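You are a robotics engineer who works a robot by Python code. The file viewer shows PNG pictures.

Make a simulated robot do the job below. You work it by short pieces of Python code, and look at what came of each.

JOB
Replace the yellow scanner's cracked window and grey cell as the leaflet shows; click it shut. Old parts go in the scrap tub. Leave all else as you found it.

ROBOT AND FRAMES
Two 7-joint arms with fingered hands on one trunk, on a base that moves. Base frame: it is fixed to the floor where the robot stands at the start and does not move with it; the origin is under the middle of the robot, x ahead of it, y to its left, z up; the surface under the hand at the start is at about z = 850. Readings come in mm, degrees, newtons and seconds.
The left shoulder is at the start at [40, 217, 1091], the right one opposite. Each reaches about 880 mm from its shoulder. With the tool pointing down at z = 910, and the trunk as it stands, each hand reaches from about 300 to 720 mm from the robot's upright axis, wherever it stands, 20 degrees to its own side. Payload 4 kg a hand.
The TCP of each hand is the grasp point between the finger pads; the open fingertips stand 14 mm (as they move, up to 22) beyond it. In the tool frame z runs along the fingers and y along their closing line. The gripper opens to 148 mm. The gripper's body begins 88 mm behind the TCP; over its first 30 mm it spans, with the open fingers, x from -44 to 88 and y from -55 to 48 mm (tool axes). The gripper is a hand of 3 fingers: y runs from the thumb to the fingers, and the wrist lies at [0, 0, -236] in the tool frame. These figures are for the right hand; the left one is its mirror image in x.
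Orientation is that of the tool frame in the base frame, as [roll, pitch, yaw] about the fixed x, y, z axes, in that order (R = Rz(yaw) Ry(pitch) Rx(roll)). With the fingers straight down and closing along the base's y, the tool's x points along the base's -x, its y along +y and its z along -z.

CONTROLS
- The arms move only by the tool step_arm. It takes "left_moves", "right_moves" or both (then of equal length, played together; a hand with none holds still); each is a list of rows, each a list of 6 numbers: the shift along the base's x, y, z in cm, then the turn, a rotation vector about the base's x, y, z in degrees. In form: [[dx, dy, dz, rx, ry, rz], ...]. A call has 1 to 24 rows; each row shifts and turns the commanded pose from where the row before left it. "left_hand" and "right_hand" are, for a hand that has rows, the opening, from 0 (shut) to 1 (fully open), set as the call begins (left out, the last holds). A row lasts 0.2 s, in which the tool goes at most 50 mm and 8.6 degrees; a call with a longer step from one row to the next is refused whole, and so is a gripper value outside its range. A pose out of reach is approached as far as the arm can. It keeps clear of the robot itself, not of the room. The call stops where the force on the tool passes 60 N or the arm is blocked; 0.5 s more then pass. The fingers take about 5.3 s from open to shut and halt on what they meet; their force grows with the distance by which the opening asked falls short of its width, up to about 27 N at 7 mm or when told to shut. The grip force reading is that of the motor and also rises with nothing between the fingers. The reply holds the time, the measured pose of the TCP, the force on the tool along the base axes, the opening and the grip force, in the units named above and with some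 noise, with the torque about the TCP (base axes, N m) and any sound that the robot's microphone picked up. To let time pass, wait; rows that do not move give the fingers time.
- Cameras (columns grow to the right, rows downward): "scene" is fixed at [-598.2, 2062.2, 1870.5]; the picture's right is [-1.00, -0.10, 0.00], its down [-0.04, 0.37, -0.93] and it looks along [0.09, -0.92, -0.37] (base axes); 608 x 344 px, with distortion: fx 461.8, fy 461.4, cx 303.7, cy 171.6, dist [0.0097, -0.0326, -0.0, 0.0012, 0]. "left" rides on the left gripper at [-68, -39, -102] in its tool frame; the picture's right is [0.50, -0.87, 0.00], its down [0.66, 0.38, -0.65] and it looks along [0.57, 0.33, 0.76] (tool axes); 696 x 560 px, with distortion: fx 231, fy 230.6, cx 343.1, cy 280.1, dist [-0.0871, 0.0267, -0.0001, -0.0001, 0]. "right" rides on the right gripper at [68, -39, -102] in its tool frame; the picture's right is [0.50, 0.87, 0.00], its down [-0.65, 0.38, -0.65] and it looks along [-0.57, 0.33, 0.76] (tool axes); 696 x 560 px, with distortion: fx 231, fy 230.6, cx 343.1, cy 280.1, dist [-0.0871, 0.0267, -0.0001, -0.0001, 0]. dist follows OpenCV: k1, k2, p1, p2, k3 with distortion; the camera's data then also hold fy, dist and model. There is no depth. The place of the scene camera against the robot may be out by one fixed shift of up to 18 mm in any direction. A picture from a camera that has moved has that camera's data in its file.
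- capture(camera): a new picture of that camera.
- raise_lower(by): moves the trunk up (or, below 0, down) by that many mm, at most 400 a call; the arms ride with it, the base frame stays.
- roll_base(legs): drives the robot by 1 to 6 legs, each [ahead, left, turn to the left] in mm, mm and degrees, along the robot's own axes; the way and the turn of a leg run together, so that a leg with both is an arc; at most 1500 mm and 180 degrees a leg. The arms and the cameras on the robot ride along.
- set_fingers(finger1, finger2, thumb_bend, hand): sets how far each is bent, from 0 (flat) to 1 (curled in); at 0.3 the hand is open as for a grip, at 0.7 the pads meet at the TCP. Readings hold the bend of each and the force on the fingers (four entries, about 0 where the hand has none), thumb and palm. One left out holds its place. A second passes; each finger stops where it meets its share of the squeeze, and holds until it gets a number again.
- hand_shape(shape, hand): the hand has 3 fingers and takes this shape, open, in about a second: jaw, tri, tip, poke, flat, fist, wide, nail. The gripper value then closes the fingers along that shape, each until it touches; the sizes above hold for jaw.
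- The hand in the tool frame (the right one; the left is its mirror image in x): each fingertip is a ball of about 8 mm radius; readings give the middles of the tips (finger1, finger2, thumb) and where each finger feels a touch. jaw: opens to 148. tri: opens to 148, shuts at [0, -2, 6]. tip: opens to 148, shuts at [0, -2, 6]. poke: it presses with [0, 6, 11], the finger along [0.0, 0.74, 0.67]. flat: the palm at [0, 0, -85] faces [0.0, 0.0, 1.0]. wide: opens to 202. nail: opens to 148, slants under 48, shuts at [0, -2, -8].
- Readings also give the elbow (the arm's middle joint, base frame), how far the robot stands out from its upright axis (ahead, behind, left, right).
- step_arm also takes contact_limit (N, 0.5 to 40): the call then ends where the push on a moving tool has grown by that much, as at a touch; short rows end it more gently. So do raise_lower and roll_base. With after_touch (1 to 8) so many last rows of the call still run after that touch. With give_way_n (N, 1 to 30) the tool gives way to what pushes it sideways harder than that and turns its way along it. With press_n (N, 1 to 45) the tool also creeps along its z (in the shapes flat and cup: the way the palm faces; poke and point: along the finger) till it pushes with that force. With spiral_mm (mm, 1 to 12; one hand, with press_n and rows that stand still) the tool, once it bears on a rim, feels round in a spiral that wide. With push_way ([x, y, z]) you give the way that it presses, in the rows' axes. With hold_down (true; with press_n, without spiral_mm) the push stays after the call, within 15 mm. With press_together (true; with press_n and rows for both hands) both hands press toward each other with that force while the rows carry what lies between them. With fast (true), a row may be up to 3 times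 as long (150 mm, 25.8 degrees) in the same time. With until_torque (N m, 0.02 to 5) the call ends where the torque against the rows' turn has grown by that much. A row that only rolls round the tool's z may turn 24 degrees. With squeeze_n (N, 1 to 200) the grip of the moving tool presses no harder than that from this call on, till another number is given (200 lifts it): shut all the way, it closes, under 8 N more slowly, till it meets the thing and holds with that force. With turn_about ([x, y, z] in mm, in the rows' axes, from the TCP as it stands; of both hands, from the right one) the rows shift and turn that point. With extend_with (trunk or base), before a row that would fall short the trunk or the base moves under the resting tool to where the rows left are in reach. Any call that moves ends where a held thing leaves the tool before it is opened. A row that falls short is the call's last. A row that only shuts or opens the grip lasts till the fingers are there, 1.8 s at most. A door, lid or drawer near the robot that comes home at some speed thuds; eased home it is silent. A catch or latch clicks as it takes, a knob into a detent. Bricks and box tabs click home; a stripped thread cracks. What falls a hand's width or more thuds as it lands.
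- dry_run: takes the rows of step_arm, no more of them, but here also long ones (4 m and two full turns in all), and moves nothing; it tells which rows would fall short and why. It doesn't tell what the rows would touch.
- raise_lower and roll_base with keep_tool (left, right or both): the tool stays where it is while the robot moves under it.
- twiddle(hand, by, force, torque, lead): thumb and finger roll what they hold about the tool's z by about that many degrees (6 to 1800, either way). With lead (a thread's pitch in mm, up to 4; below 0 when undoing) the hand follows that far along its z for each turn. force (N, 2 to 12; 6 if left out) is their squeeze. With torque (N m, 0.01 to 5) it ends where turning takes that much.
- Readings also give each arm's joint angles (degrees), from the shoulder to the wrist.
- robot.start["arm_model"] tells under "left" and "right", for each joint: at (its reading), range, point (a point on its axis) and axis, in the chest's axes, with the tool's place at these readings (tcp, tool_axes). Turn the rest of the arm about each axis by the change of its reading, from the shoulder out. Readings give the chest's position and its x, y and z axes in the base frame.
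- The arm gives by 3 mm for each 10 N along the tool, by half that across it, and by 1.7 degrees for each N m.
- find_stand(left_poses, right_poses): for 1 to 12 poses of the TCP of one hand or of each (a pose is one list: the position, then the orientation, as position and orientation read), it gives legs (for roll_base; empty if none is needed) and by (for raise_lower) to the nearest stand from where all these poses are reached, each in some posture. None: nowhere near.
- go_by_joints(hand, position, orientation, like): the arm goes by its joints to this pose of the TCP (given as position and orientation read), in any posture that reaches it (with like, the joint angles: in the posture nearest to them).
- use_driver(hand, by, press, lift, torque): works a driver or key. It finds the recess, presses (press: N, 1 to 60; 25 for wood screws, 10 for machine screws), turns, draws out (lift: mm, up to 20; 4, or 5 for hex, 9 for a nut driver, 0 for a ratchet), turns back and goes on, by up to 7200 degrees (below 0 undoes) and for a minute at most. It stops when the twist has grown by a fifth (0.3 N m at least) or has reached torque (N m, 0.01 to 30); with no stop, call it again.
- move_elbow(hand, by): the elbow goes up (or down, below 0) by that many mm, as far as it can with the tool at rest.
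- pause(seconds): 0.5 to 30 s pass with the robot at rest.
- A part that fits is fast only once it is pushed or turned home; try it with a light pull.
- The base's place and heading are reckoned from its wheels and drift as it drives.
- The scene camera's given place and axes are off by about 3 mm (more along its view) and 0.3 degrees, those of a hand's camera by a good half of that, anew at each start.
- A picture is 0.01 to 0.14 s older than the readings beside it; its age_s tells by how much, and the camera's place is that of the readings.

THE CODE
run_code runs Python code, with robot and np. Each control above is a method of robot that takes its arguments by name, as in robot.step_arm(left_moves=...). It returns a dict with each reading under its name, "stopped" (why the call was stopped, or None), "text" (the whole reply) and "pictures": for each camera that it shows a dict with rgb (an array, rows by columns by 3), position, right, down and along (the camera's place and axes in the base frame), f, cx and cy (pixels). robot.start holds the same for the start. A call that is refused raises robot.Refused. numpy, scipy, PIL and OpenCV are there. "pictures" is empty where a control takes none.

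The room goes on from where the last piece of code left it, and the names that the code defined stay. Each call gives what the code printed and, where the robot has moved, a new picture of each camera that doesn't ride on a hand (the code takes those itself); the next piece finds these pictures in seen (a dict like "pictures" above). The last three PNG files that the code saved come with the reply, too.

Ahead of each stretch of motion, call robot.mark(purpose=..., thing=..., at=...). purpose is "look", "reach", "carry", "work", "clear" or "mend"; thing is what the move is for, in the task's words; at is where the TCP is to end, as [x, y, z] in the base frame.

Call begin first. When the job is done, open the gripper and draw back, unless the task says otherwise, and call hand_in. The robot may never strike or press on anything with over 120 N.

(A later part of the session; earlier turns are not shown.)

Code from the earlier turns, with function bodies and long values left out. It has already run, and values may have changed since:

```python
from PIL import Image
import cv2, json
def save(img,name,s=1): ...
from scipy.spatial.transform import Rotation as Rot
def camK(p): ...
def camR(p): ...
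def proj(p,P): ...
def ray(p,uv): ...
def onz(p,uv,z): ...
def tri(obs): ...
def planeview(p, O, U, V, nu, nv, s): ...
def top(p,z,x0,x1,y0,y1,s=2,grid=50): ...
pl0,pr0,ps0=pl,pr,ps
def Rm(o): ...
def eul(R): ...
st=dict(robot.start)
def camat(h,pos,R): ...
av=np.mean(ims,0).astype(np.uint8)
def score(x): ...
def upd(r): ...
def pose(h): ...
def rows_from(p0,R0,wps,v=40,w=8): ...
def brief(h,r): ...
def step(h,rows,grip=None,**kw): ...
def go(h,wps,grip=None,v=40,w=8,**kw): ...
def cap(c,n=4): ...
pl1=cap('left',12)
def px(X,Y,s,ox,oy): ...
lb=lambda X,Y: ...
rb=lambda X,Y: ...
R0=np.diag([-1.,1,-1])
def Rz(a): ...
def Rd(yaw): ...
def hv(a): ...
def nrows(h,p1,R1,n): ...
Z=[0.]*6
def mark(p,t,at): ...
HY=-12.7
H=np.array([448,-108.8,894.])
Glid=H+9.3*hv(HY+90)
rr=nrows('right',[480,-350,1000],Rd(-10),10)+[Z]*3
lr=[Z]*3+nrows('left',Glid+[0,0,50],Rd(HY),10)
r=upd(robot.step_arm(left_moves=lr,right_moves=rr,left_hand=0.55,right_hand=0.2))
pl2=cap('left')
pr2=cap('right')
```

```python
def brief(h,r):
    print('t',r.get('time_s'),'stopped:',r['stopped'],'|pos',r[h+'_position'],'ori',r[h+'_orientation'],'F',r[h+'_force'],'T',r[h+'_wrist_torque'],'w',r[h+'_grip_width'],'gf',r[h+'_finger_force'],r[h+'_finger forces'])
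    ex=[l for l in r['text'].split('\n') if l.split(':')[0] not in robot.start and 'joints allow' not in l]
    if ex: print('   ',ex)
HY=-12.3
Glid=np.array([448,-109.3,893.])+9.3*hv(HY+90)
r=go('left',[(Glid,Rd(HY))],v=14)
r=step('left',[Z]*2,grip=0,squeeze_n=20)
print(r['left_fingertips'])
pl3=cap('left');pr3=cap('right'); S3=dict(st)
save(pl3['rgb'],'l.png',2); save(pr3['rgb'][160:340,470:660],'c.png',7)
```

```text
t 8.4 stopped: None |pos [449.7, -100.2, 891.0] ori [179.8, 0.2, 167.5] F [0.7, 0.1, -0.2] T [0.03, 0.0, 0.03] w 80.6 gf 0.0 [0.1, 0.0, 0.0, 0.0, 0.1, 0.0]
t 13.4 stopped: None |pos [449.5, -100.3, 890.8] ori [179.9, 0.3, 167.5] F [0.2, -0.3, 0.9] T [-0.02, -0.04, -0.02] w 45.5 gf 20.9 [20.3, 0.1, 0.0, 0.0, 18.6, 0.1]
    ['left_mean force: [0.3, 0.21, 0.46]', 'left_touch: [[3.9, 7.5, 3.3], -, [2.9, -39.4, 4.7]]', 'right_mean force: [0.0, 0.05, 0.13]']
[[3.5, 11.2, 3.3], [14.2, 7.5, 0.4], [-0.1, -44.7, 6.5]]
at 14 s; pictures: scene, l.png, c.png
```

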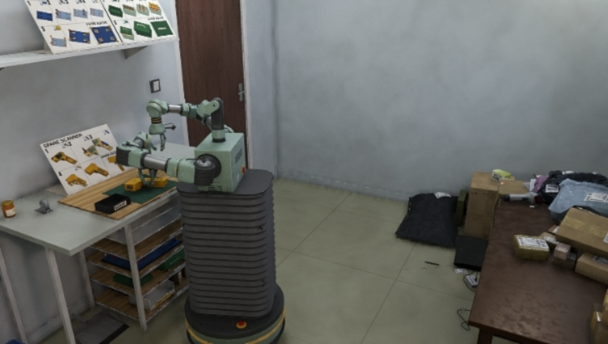

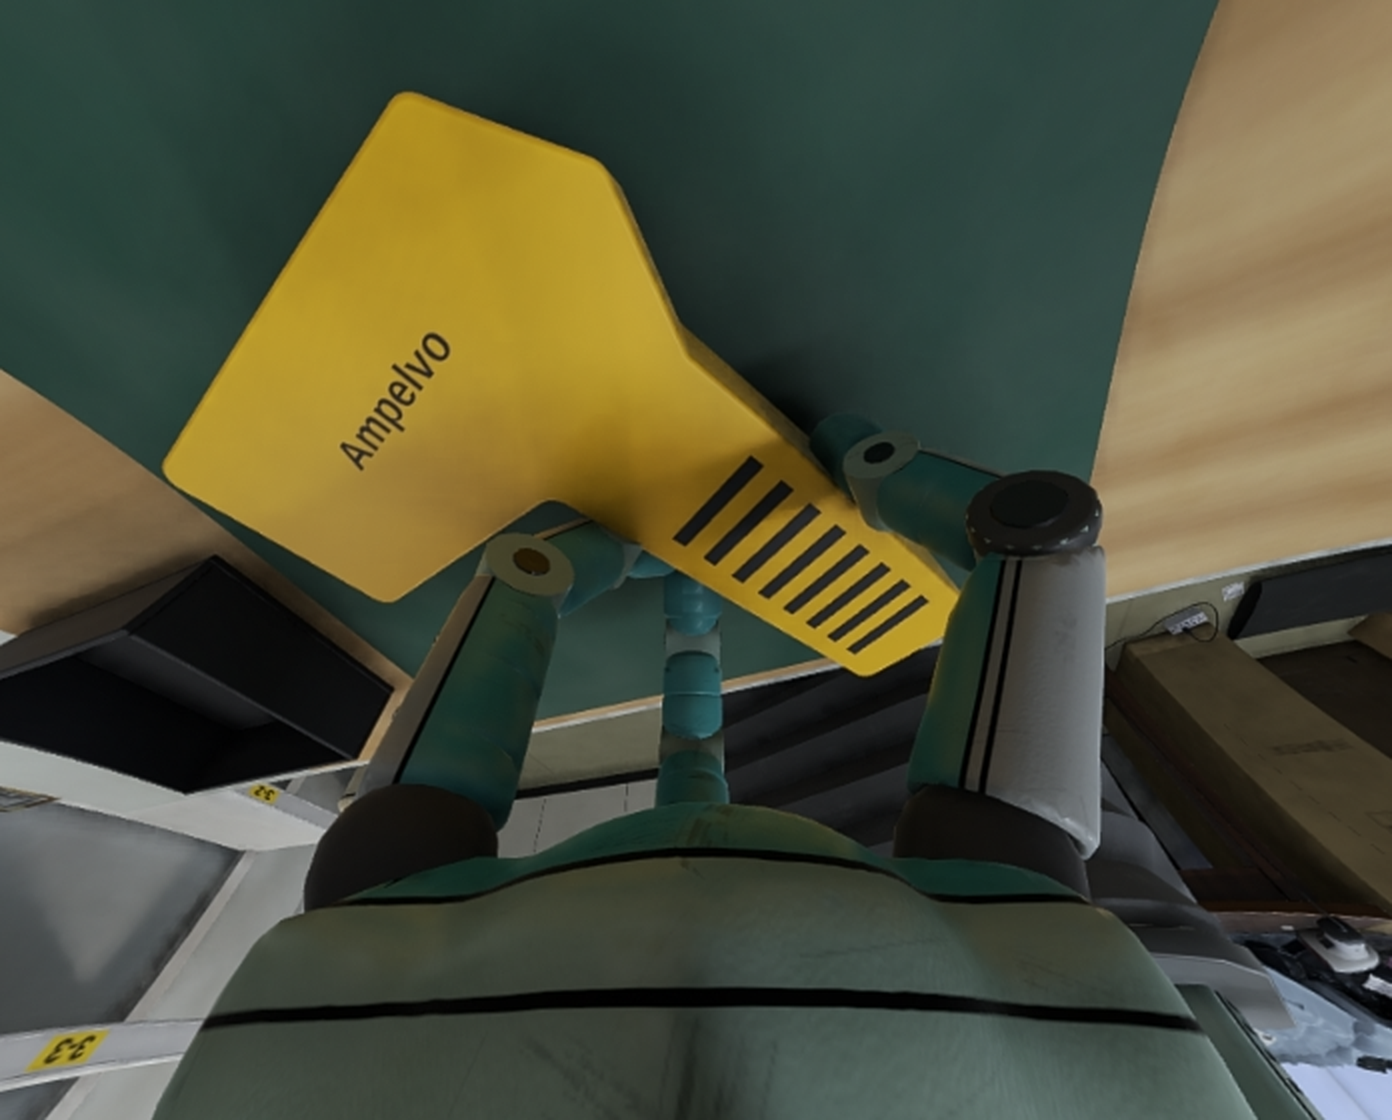

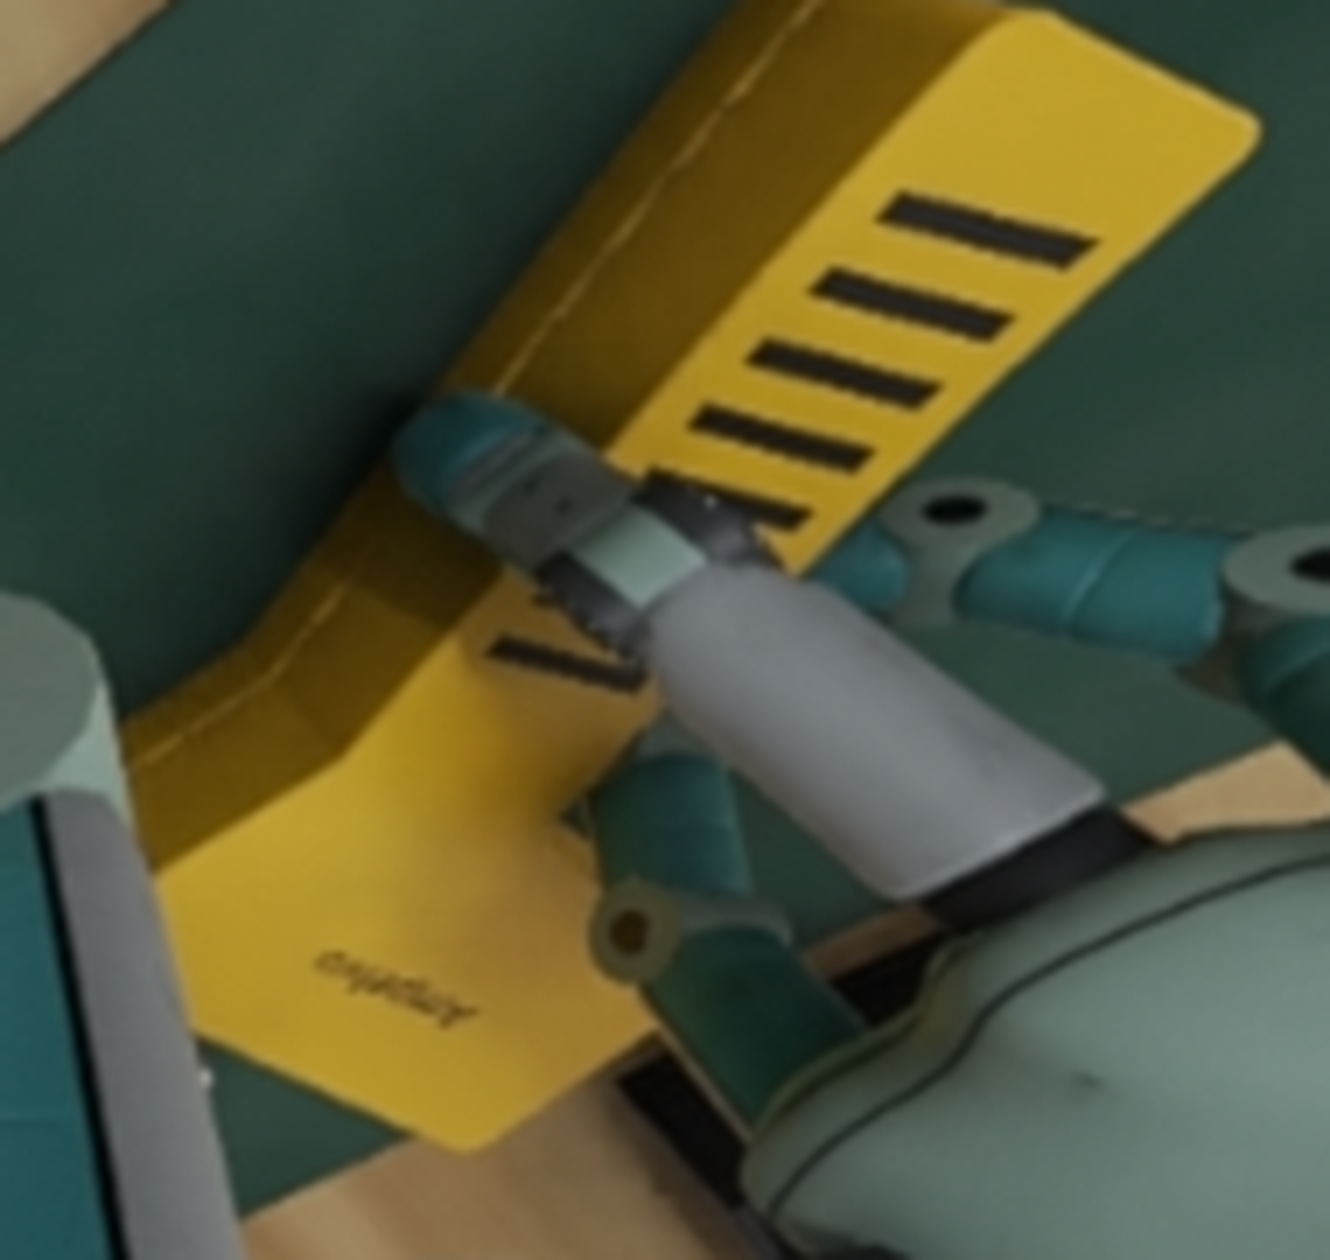

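```python
print(r['text'])
lb=lambda X,Y:(pl3,px(X,Y,2,0,0)); rb=lambda X,Y:(pr3,px(X,Y,7,470,160))
for n,a,b in [('s1R',(757,461),(492,648)),('s8L',(856,649),(1083,255)),('s8R',(924,599),(890,205)),('nose',(387,604),(688,1010)),('nose2',(162,470),(465,1157)),('endL',(860,678),(1268,125)),('neck',(688,358),(342,760))]:
    print(n,tri([lb(*a),rb(*b)]))
save(top(pl3,900,350,620,-220,0,4.5,10),'a.png'); save(top(pr3,900,350,620,-220,0,4.5,10),'b.png'); save(pr3['rgb'],'r.png',2)
```

```text
time_s: 13.4
left_position: [449.5, -100.3, 890.8]
left_orientation: [179.9, 0.3, 167.5]
left_force: [0.2, -0.3, 0.9]
left_mean force: [0.3, 0.21, 0.46]
left_wrist_torque: [-0.02, -0.04, -0.02]
left_grip_width: 45.5
left_finger_force: 20.9
left_shape: jaw
left_bend: [0.73, 0.68, 0.5]
left_finger forces: [20.3, 0.1, 0.0, 0.0, 18.6, 0.1]
left_fingertips: [[3.5, 11.2, 3.3], [14.2, 7.5, 0.4], [-0.1, -44.7, 6.5]]
left_touch: [[3.9, 7.5, 3.3], -, [2.9, -39.4, 4.7]]
left_joint angles: [99.9, -1.4, -95.7, 86.5, -111.8, 101.9, -47.4]
left_elbow: [401.5, 179.7, 1148.5]
right_position: [482.7, -352.6, 999.9]
right_orientation: [179.8, 0.3, 169.8]
right_force: [-0.2, -0.5, 0.1]
right_mean force: [0.0, 0.05, 0.13]
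right_wrist_torque: [-0.02, 0.0, 0.01]
right_grip_width: 29.6
right_finger_force: 0.1
right_shape: jaw
right_bend: [0.63, 0.62, 0.62]
right_finger forces: [0.0, 0.0, 0.0, 0.0, 0.0, 0.0]
right_fingertips: [[18.6, 11.0, 4.9], [-20.0, 11.6, 6.2], [0.6, -22.3, 6.5]]
right_joint angles: [110.8, 56.5, -92.9, 96.1, -123.3, 128.6, 94.8]
right_elbow: [253.3, -504.8, 1170.4]
left joints allow a turn about the tool's z of: [120.0, -250.0]
trunk travel left (down, up): [-261.0, 245.0]
robot x, y, heading: [-1.7, 1.1, -0.2]
stands out: [545.0, 276.0, 276.0, 576.0]
chest position: [4.6, -1.2, 1089.8]
chest axes: [[1.0, 0.0, -0.0047], [0.0, 1.0, 0.002], [0.0047, -0.002, 1.0]]
s1R (array([ 461.49, -131.17,  903.85]), [array([-0.1, -3.5]), array([ 1.7, -0.2])])
s8L (array([ 389.36, -114.71,  905.53]), [array([ 0. , -0.3]), array([0.3, 0. ])])
s8R (array([ 392.65, -139.7 ,  902.11]), [array([ 0.1, -1.7]), array([ 1.6, -0.1])])
nose (array([499.01, -57.64, 925.99]), [array([ 0.9, -3. ]), array([1.4, 0.5])])
nose2 (array([545.92, -50.96, 919.87]), [array([-3.1, -3.7]), array([ 1.3, -0.3])])
endL (array([ 371.7 , -107.57,  902.67]), [array([ 0.2, -1.5]), array([ 2.1, -0. ])])
neck (array([ 487.38, -134.42,  901.97]), [array([-0.8, -4.5]), array([ 1.6, -0.4])])
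at 14 s; pictures: a.png, b.png, r.png
```

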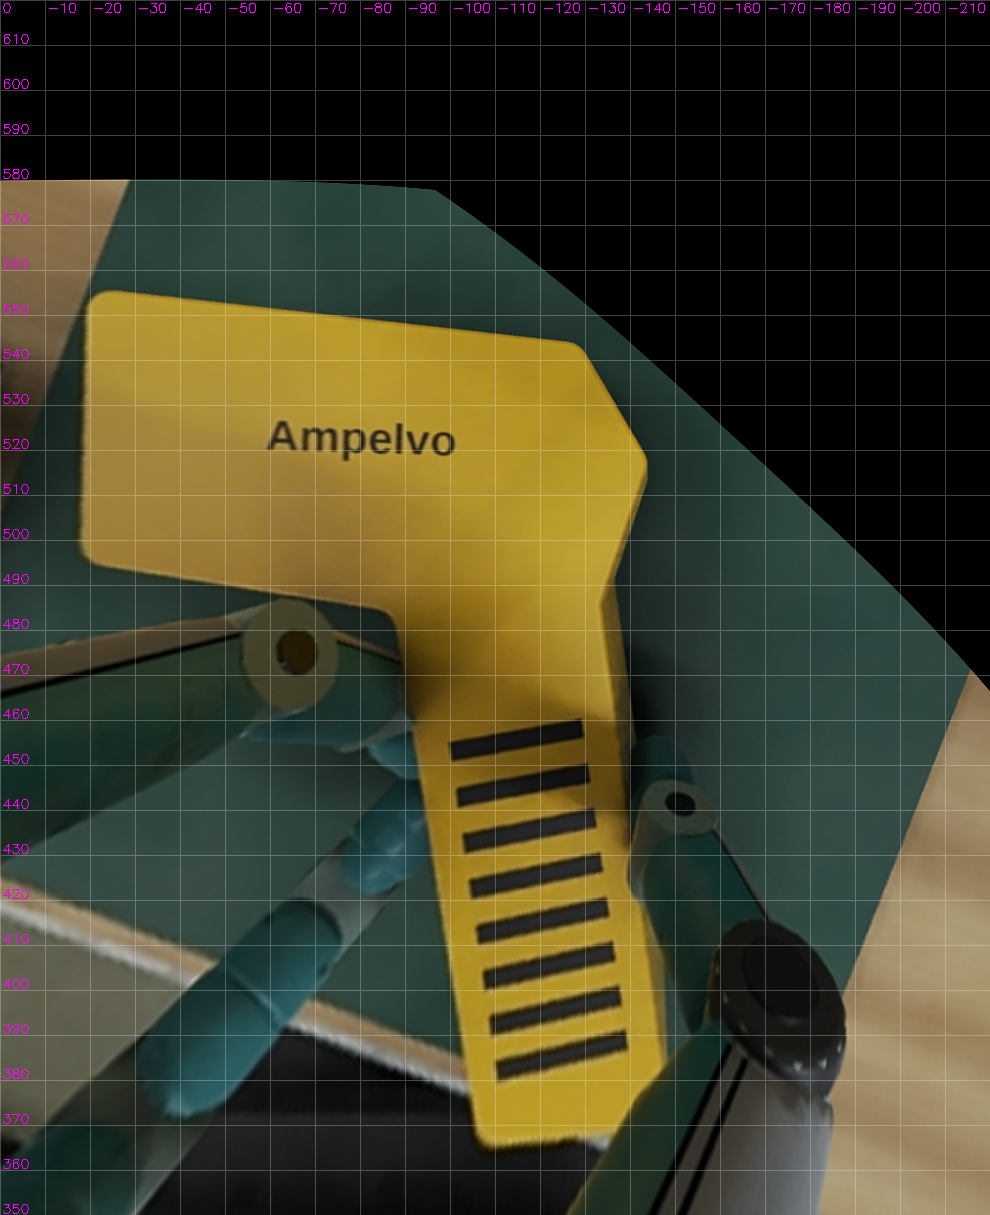

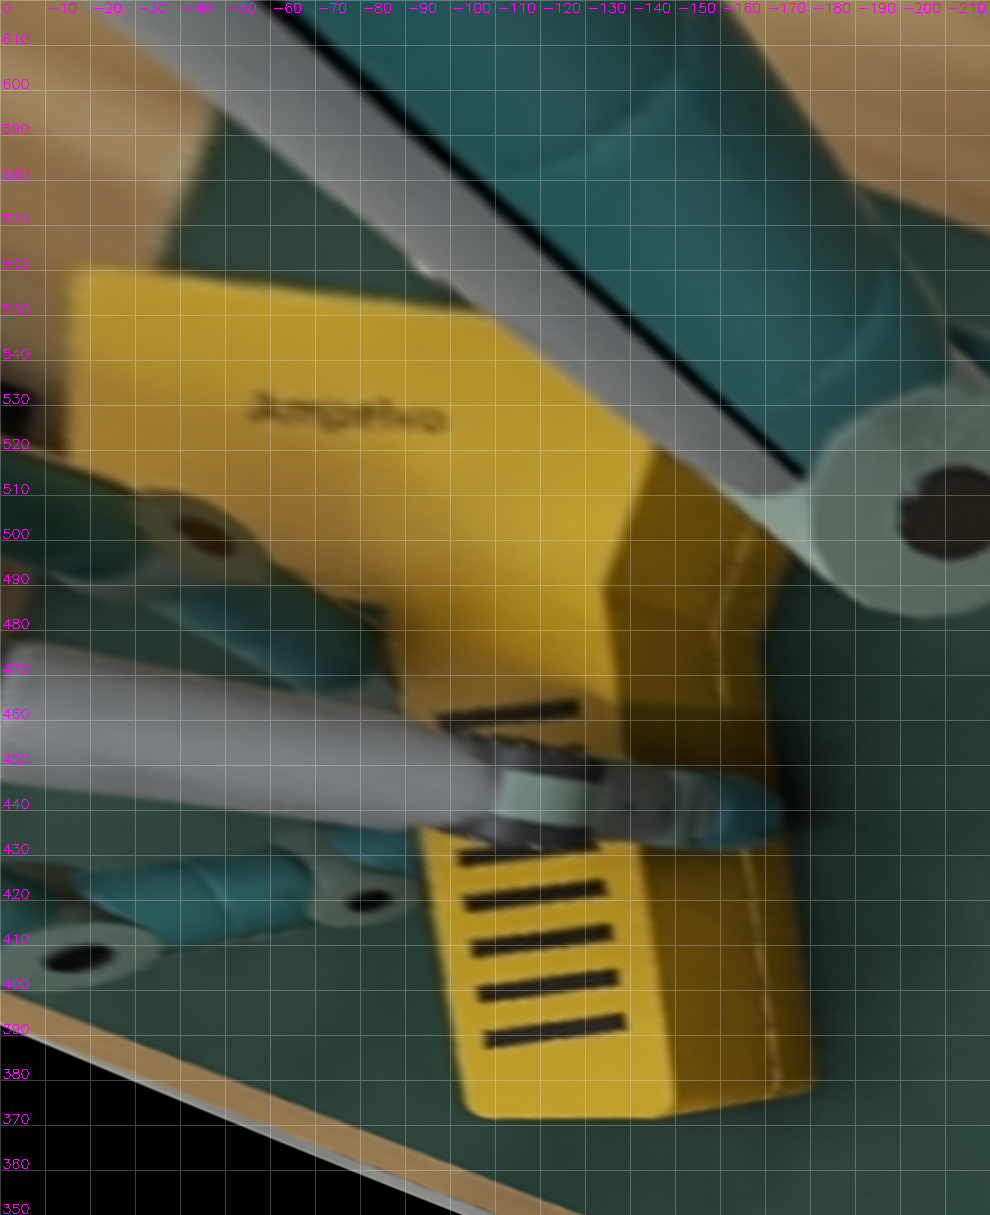

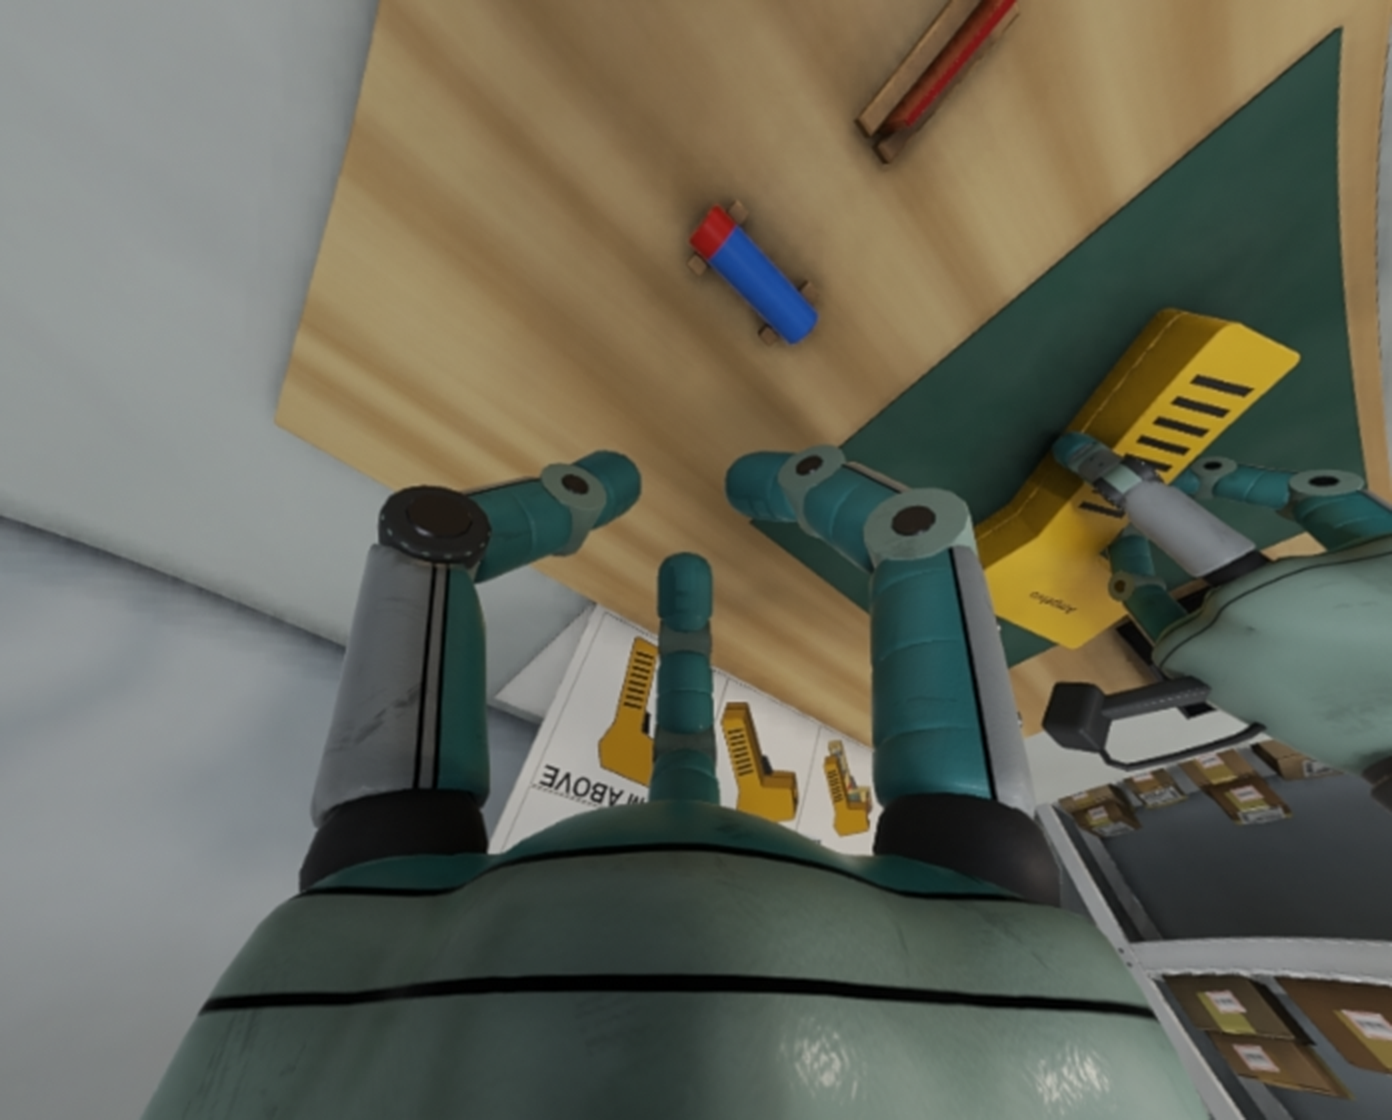

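```python
ps3=cap('scene',10)
def crop(p,x0,y0,x1,y1,s,gain=1):
    im=np.clip(p['rgb'][y0:y1,x0:x1]*float(gain),0,255).astype(np.uint8)
    return np.array(Image.fromarray(im).resize(((x1-x0)*s,(y1-y0)*s),Image.BICUBIC))
a=crop(dict(rgb=av),112,168,176,200,20,1.5); b=crop(ps3,112,168,176,200,20,1.5)
save(np.vstack([a,b]),'a.png')
save(crop(pl3,230,180,480,360,5,1.4),'b.png')
```

```text
at 14 s; pictures: a.png, b.png
```

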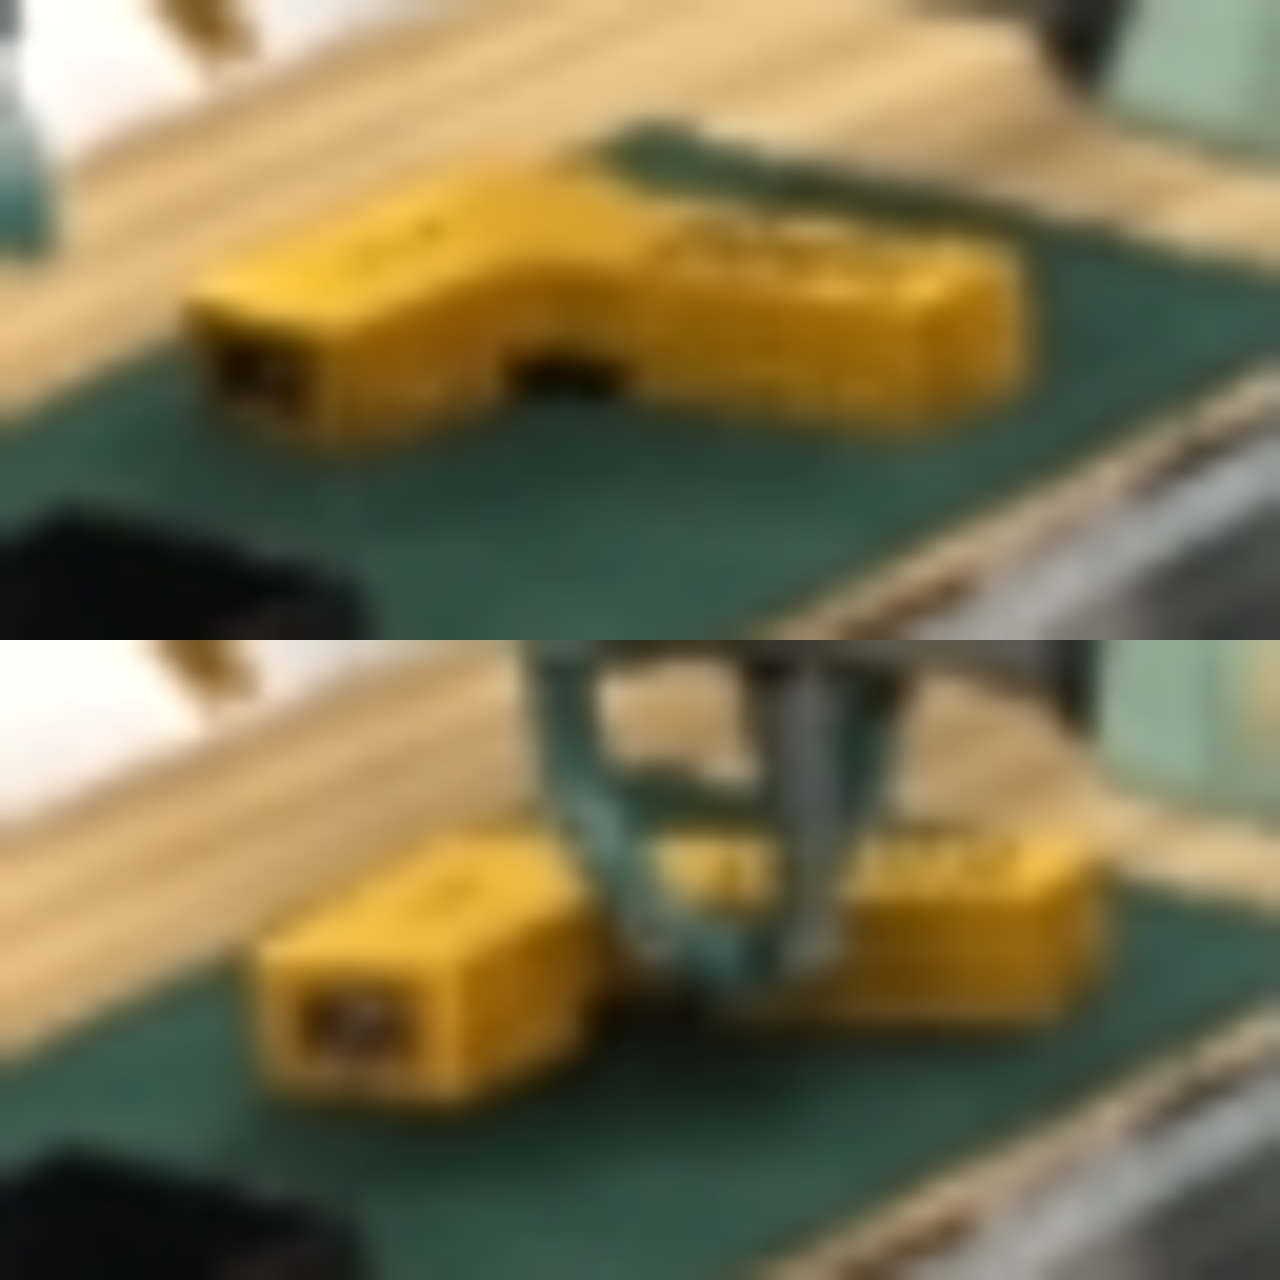

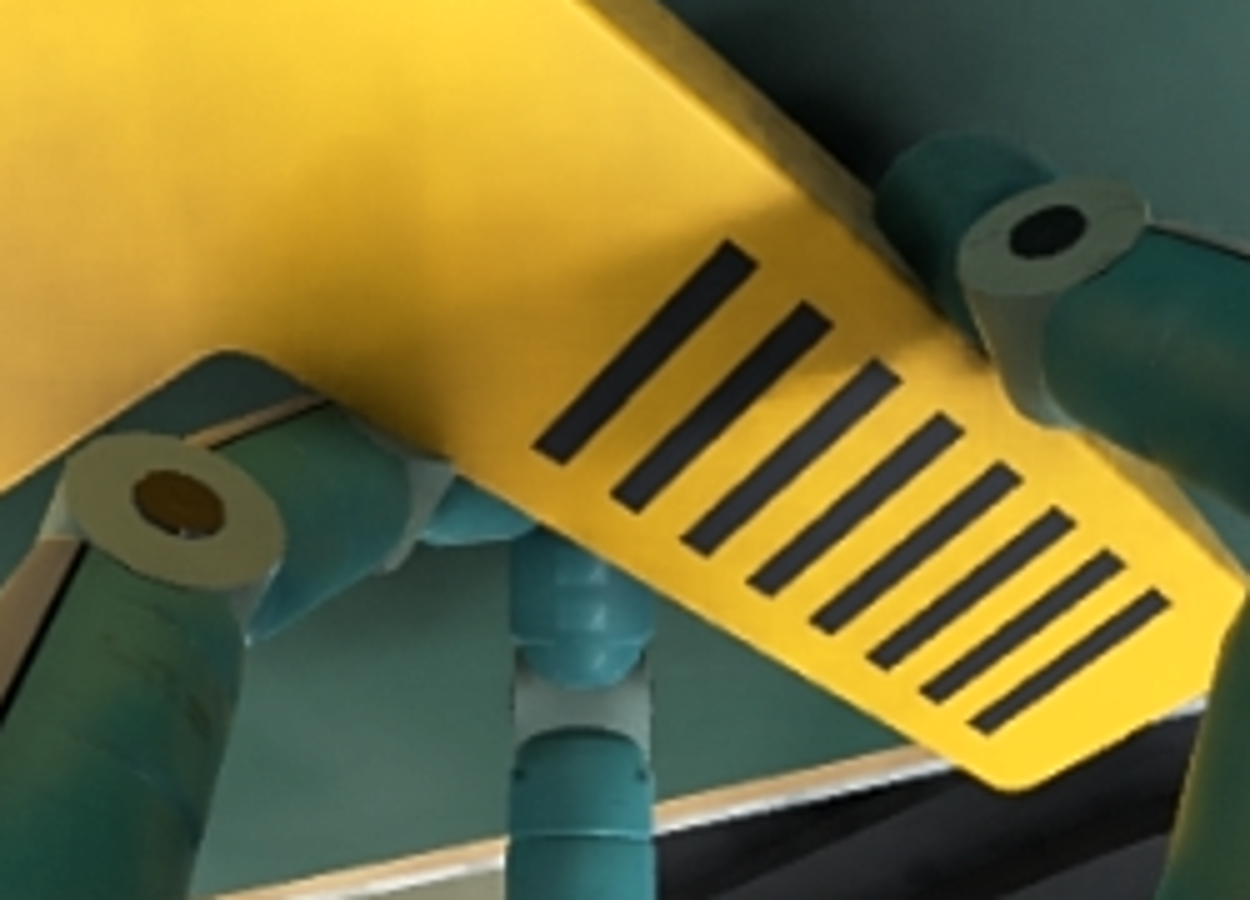

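```python
from scipy.optimize import least_squares
from scipy.ndimage import map_coordinates, gaussian_filter
# scanner frame: origin at centre of stripes on the top face, x along handle toward head
SO=np.array([437.0,-106.95,900.]); SR=Rz(-12.25)
def t2w(X,Y,x1=620,y1=-20,s=4.5,z=900): return np.array([x1-Y/s,y1-X/s,z])
outl=[t2w(*q) for q in [(127,372),(216,142),(614,323),(640,458),(545,573),(429,1096),(254,1026),(361,508)]]
OUT=(np.array(outl)-SO)@SR
print(OUT)
STR=[np.array([[35-10*i+a,b,0] for a,b in((2,14),(2,-14),(-2,-14),(-2,14))],float) for i in range(8)]
def segs_poly(P): return [(P[i],P[(i+1)%len(P)]) for i in range(len(P))]
def samples(segs,step=3,trim=1):
    pts=[];tan=[];idx=[]
    for k,(a,b) in enumerate(segs):
        a=np.array(a,float);b=np.array(b,float)
        L=np.linalg.norm(b-a);t=(b-a)/L
        n=max(1,int((L-2*trim)/step)+1)
        for s in (np.linspace(trim,L-trim,n) if n>1 else [L/2]): pts.append(a+t*s);tan.append(t);idx.append(k)
    return np.array(pts),np.array(tan),np.array(idx)
def find_edges(p,W,T,rad,chan=None,sign=0,thr=6):
    img=p['rgb'].astype(float)
    uv=proj(p,W); d=proj(p,W+T*.5)-uv; d/=np.linalg.norm(d,axis=1)[:,None]; n=np.stack([-d[:,1],d[:,0]],1)
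    s=np.arange(-rad-1,rad+1.01,.25)
    Q=np.nan_to_num(uv[:,None]+s[None,:,None]*n[:,None],nan=-5)
    prof=np.stack([map_coordinates(img[...,c],[Q[...,1],Q[...,0]],order=1,mode='nearest') for c in range(3)],-1)
    from scipy.ndimage import gaussian_filter1d
    g=gaussian_filter1d(prof,2.2,axis=1,order=1,mode='nearest')*4
    G=np.linalg.norm(g,axis=2) if chan is None else (np.abs(g@np.array(chan)) if sign==0 else sign*(g@np.array(chan)))
    k=np.argmax(G[:,3:-3],1)+3; i=np.arange(len(k))
    a,b,c=G[i,k-1],G[i,k],G[i,k+1]
    off=s[k]+.25*np.clip(.5*(a-c)/(a-2*b+c-1e-9),-1,1)
    ok=(b>thr)&(b>=a)&(b>=c)&(uv[:,0]>4)&(uv[:,0]<691)&(uv[:,1]>4)&(uv[:,1]<555)
    return uv+off[:,None]*n,n,ok
def fit_edges(views,t,R,dof=(0,1,2,3,4,5),rads=(4,3,2,1.5),verbose=True):
    # views: list of (pic,pts,tan,kw)
    t=np.array(t,float)
    for rad in rads:
        obs=[]
        for p,P,T,kw in views:
            e,n,ok=find_edges(p,t+P@R.T,T@R.T,rad,**kw); obs.append((p,P[ok],e[ok],n[ok]))
        def app(x):
            f=np.zeros(6);f[list(dof)]=x; return t+f[:3],Rot.from_rotvec(f[3:],degrees=True).as_matrix()@R
        def res(x):
            tt,RR=app(x); return np.concatenate([((proj(p,tt+P@RR.T)-e)*n).sum(1) for p,P,e,n in obs])
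        s=least_squares(res,np.zeros(len(dof)),loss='cauchy',f_scale=.4); t,R=app(s.x)
    if verbose: print('fit',t,eul(R),'n',len(s.fun),'med',np.median(np.abs(s.fun)).round(2))
    return t,R
def pnp(obs,t,R,dof=(0,1,2,3,4,5)):
    def app(x):
        f=np.zeros(6);f[list(dof)]=x; return np.array(t)+f[:3],Rot.from_rotvec(f[3:],degrees=True).as_matrix()@R
    def res(x):
        tt,RR=app(x); return np.concatenate([proj(p,tt+RR@np.array(P,float))-np.array(uv) for P,(p,uv) in obs])
    s=least_squares(res,np.zeros(len(dof))); tt,RR=app(s.x); print('pnp',tt,eul(RR),np.abs(s.fun).max().round(1)); return tt,RR
def draw(p,segs,t=np.zeros(3),R=np.eye(3),box=(0,0,696,560),s=2,col=(255,0,255),gain=1,im=None):
    if im is None: im=crop(p,*box,s,gain).copy()
    for a,b in segs:
        uv=(proj(p,t+np.linspace(a,b,8)@R.T)-box[:2]+.5)*s-.5
        if not np.isnan(uv).any(): cv2.polylines(im,[(uv*16).astype(np.int32)],False,col,1,cv2.LINE_AA,4)
    return im
strsegs=sum([segs_poly(q) for q in STR],[]); outsegs=segs_poly(OUT)
sP,sT,_=samples(strsegs,4,1); oP,oT,oI=samples(outsegs,2,5)
def lidviews(p,edges=range(8)):
    m=np.isin(oI,list(edges))
    return [(p,sP,sT,dict(chan=[1,.3,0],sign=-1)),(p,oP[m],oT[m],dict(chan=[1,.3,0],sign=1))]
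# refine outline on pl2
e,n,ok=find_edges(pl2,SO+oP@SR.T,oT@SR.T,2,chan=[1,.3,0],sign=1)
lines=[]
for k in range(8):
    Q=np.array([(onz(pl2,u,900)-SO)@SR for u in e[ok&(oI==k)]])[:,:2]
    vx,vy,x0,y0=cv2.fitLine(Q.astype(np.float32),cv2.DIST_HUBER,0,.01,.01).ravel(); lines.append((np.array([-vy,vx]),-vy*x0+vx*y0))
OUT=np.array([list(np.linalg.solve([lines[k-1][0],lines[k][0]],[lines[k-1][1],lines[k][1]]))+[0] for k in range(8)]);print(OUT)
outsegs=segs_poly(OUT); oP,oT,oI=samples(outsegs,2,5)
fit_edges(lidviews(pl2),SO,SR)
t,R=pnp([([35,-14,0],lb(757,461)),([-35,14,0],lb(856,649)),([-35,-14,0],lb(924,599)),(OUT[0],lb(387,606)),(OUT[1],lb(158,472)),(OUT[2],lb(400,88)),(OUT[4],lb(688,358))],SO,SR)
t3,R3=fit_edges(lidviews(pl3),t,R)
save(draw(pl3,strsegs+outsegs,t3,R3),'a.png')
save(draw(pr3,strsegs+outsegs+segs_poly(OUT-[0,0,27])+segs_poly(OUT-[0,0,37.5]),*fit_edges(lidviews(pr3,(1,3,4,5,6)),t3+[3,0,0],R3),box=(470,140,670,340),s=6),'b.png')
```

```text
[[ 85.59  78.68   0.  ]
 [139.73  70.2    0.  ]
 [119.19 -24.77   0.  ]
 [ 91.1  -36.78   0.  ]
 [ 61.65 -21.57   0.  ]
 [-57.4  -21.04   0.  ]
 [-50.45  20.26   0.  ]
 [ 67.09  21.45   0.  ]]
[[ 85.6   78.91   0.  ]
 [140.29  70.13   0.  ]
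 [119.25 -24.93   0.  ]
 [ 90.99 -36.77   0.  ]
 [ 59.96 -21.22   0.  ]
 [-57.42 -21.44   0.  ]
 [-50.8   20.17   0.  ]
 [ 66.41  21.59   0.  ]]
fit [ 437.01 -106.9   899.97] [ -0.01  -0.02 -12.26] n 359 med 0.09
pnp [ 422.59 -120.79  902.01] [5.47 0.33 8.21] 2.0
fit [ 422.08 -120.52  901.6 ] [ 4.96 -0.54  7.85] n 358 med 0.23
fit [ 425.89 -123.89  904.03] [4.79 0.35 8.52] n 259 med 0.14
at 14 s; pictures: a.png, b.png
```

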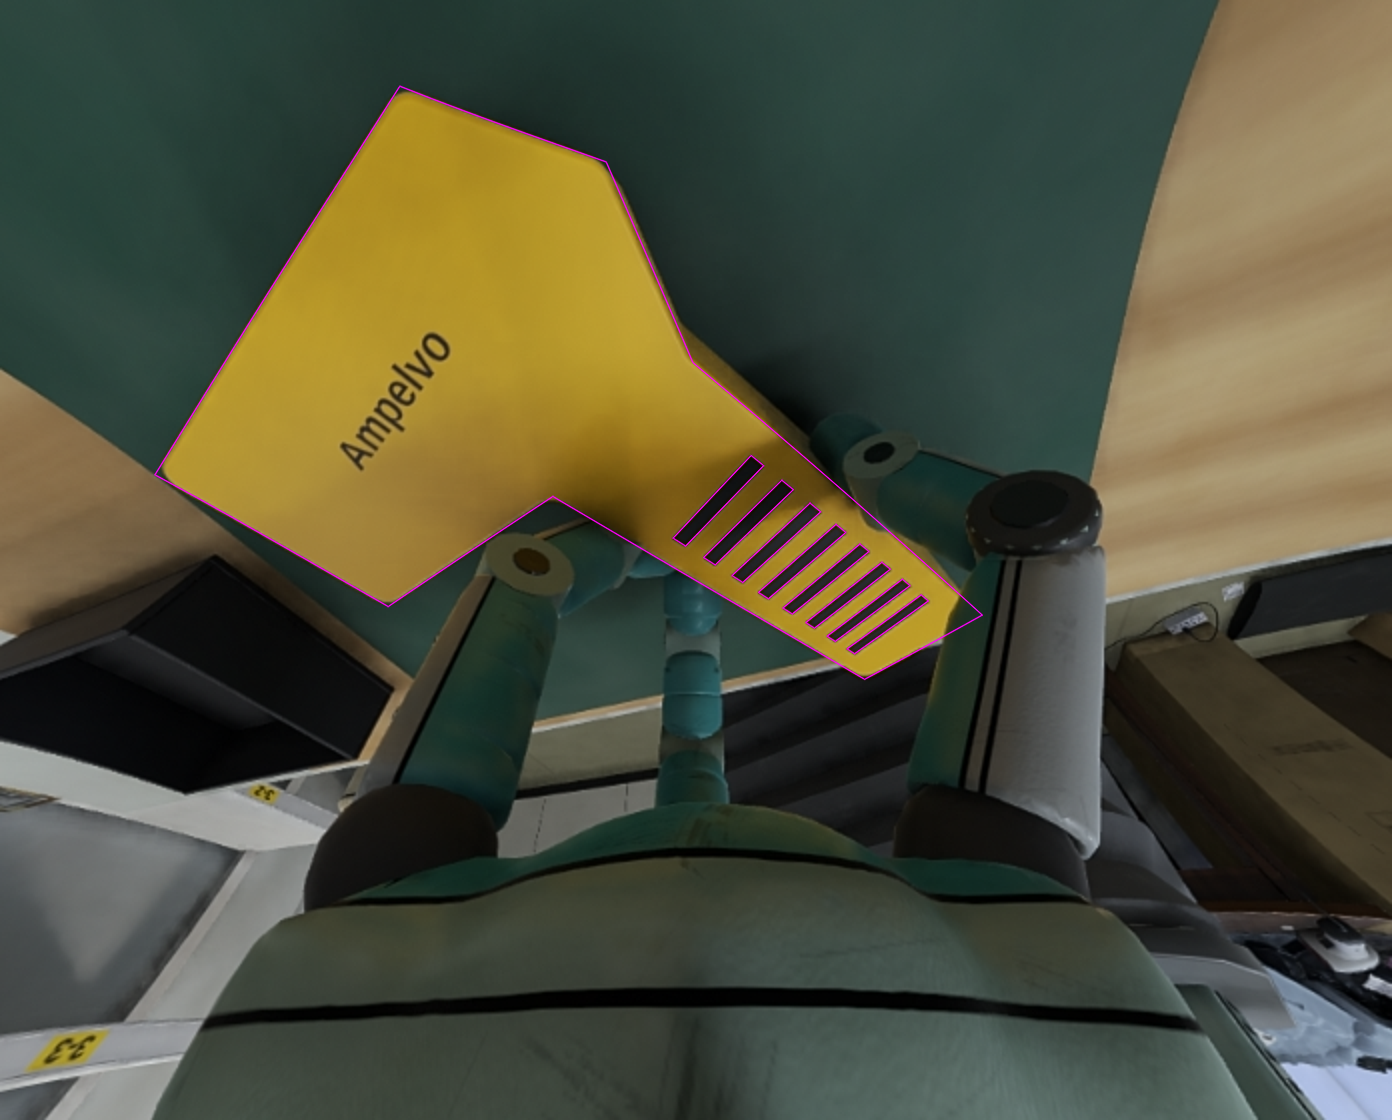

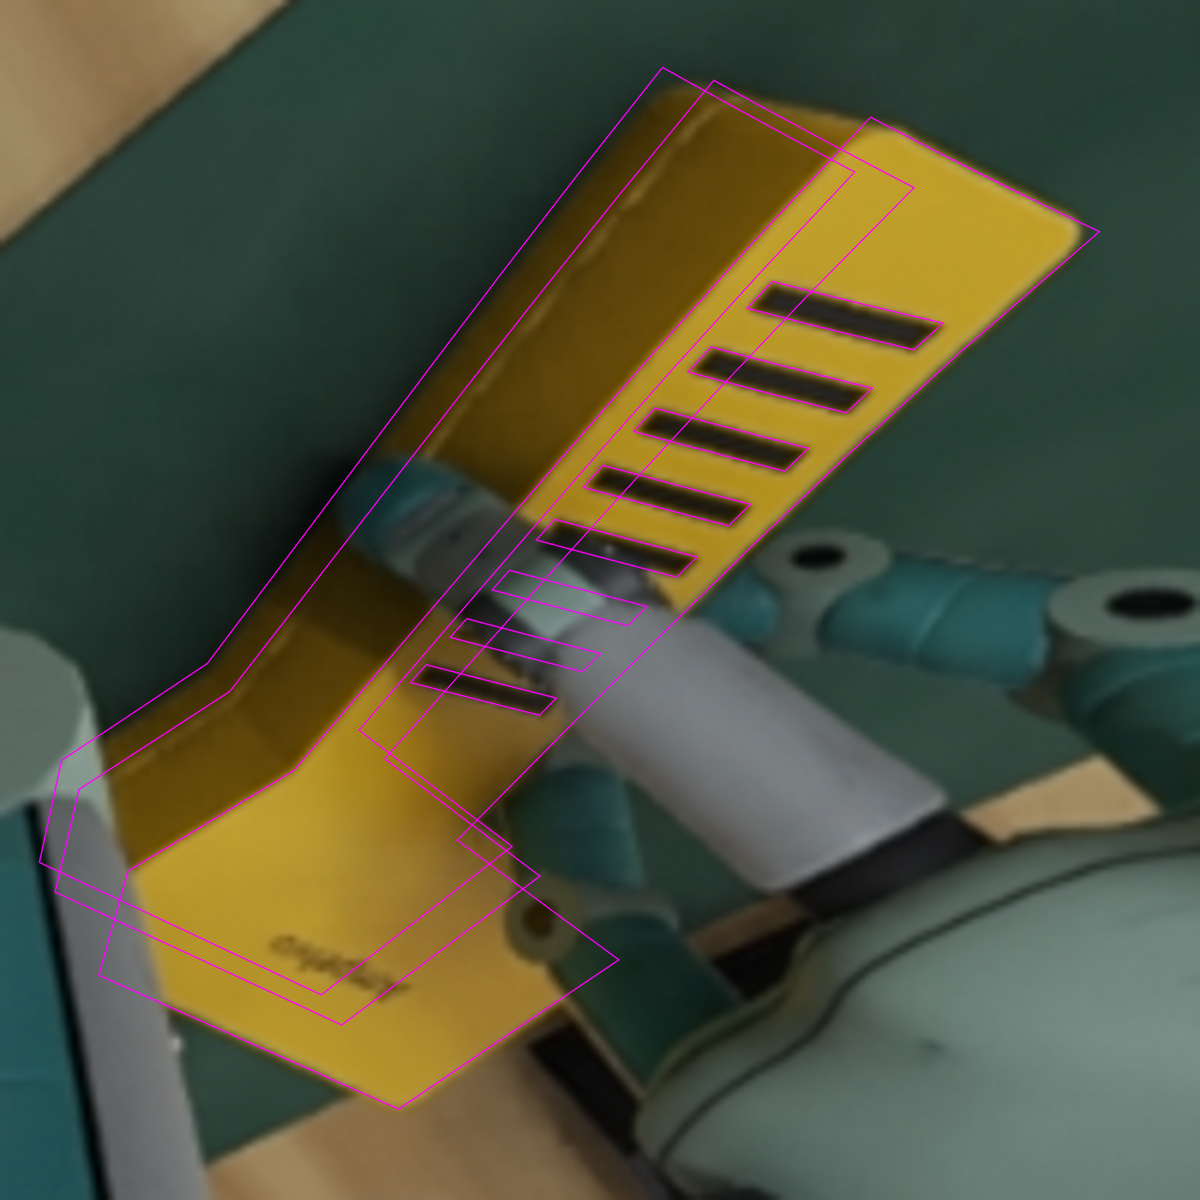

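```python
p,Rl=pose('left')
Rlev=Rot.from_rotvec(-5*hv(8.2),degrees=True).as_matrix()@Rl
mark('work',"the scanner's top shell",p+[0,0,8])
r=step('left',rows_from(p,Rl,[(p+[0,0,8],Rlev)],v=2.5)+[Z]*3)
print(r['left_fingertips'])
pl4=cap('left');pr4=cap('right'); S4=dict(st)
save(pl4['rgb'],'l.png',2); save(crop(pr4,470,140,670,340,6),'c.png')
save(crop(cap('scene',6),112,168,176,200,20,1.5),'a.png')
```

```text
t 15.0 stopped: None |pos [449.2, -98.6, 899.3] ori [-175.2, 1.5, 167.3] F [-0.1, -0.6, -2.5] T [-0.01, 0.0, -0.02] w 45.0 gf 20.3 [20.6, 0.0, 0.1, 0.1, 19.2, 0.0]
    ['left_mean force: [-0.06, 0.06, -1.64]', 'left_touch: [[3.4, 7.2, 3.1], -, [2.5, -40.6, 4.8]]', 'right_mean force: [0.42, -0.26, -0.04]']
[[3.5, 11.2, 3.3], [14.2, 7.5, 0.4], [-0.1, -44.7, 6.5]]
at 15 s; pictures: scene, l.png, c.png, a.png
```

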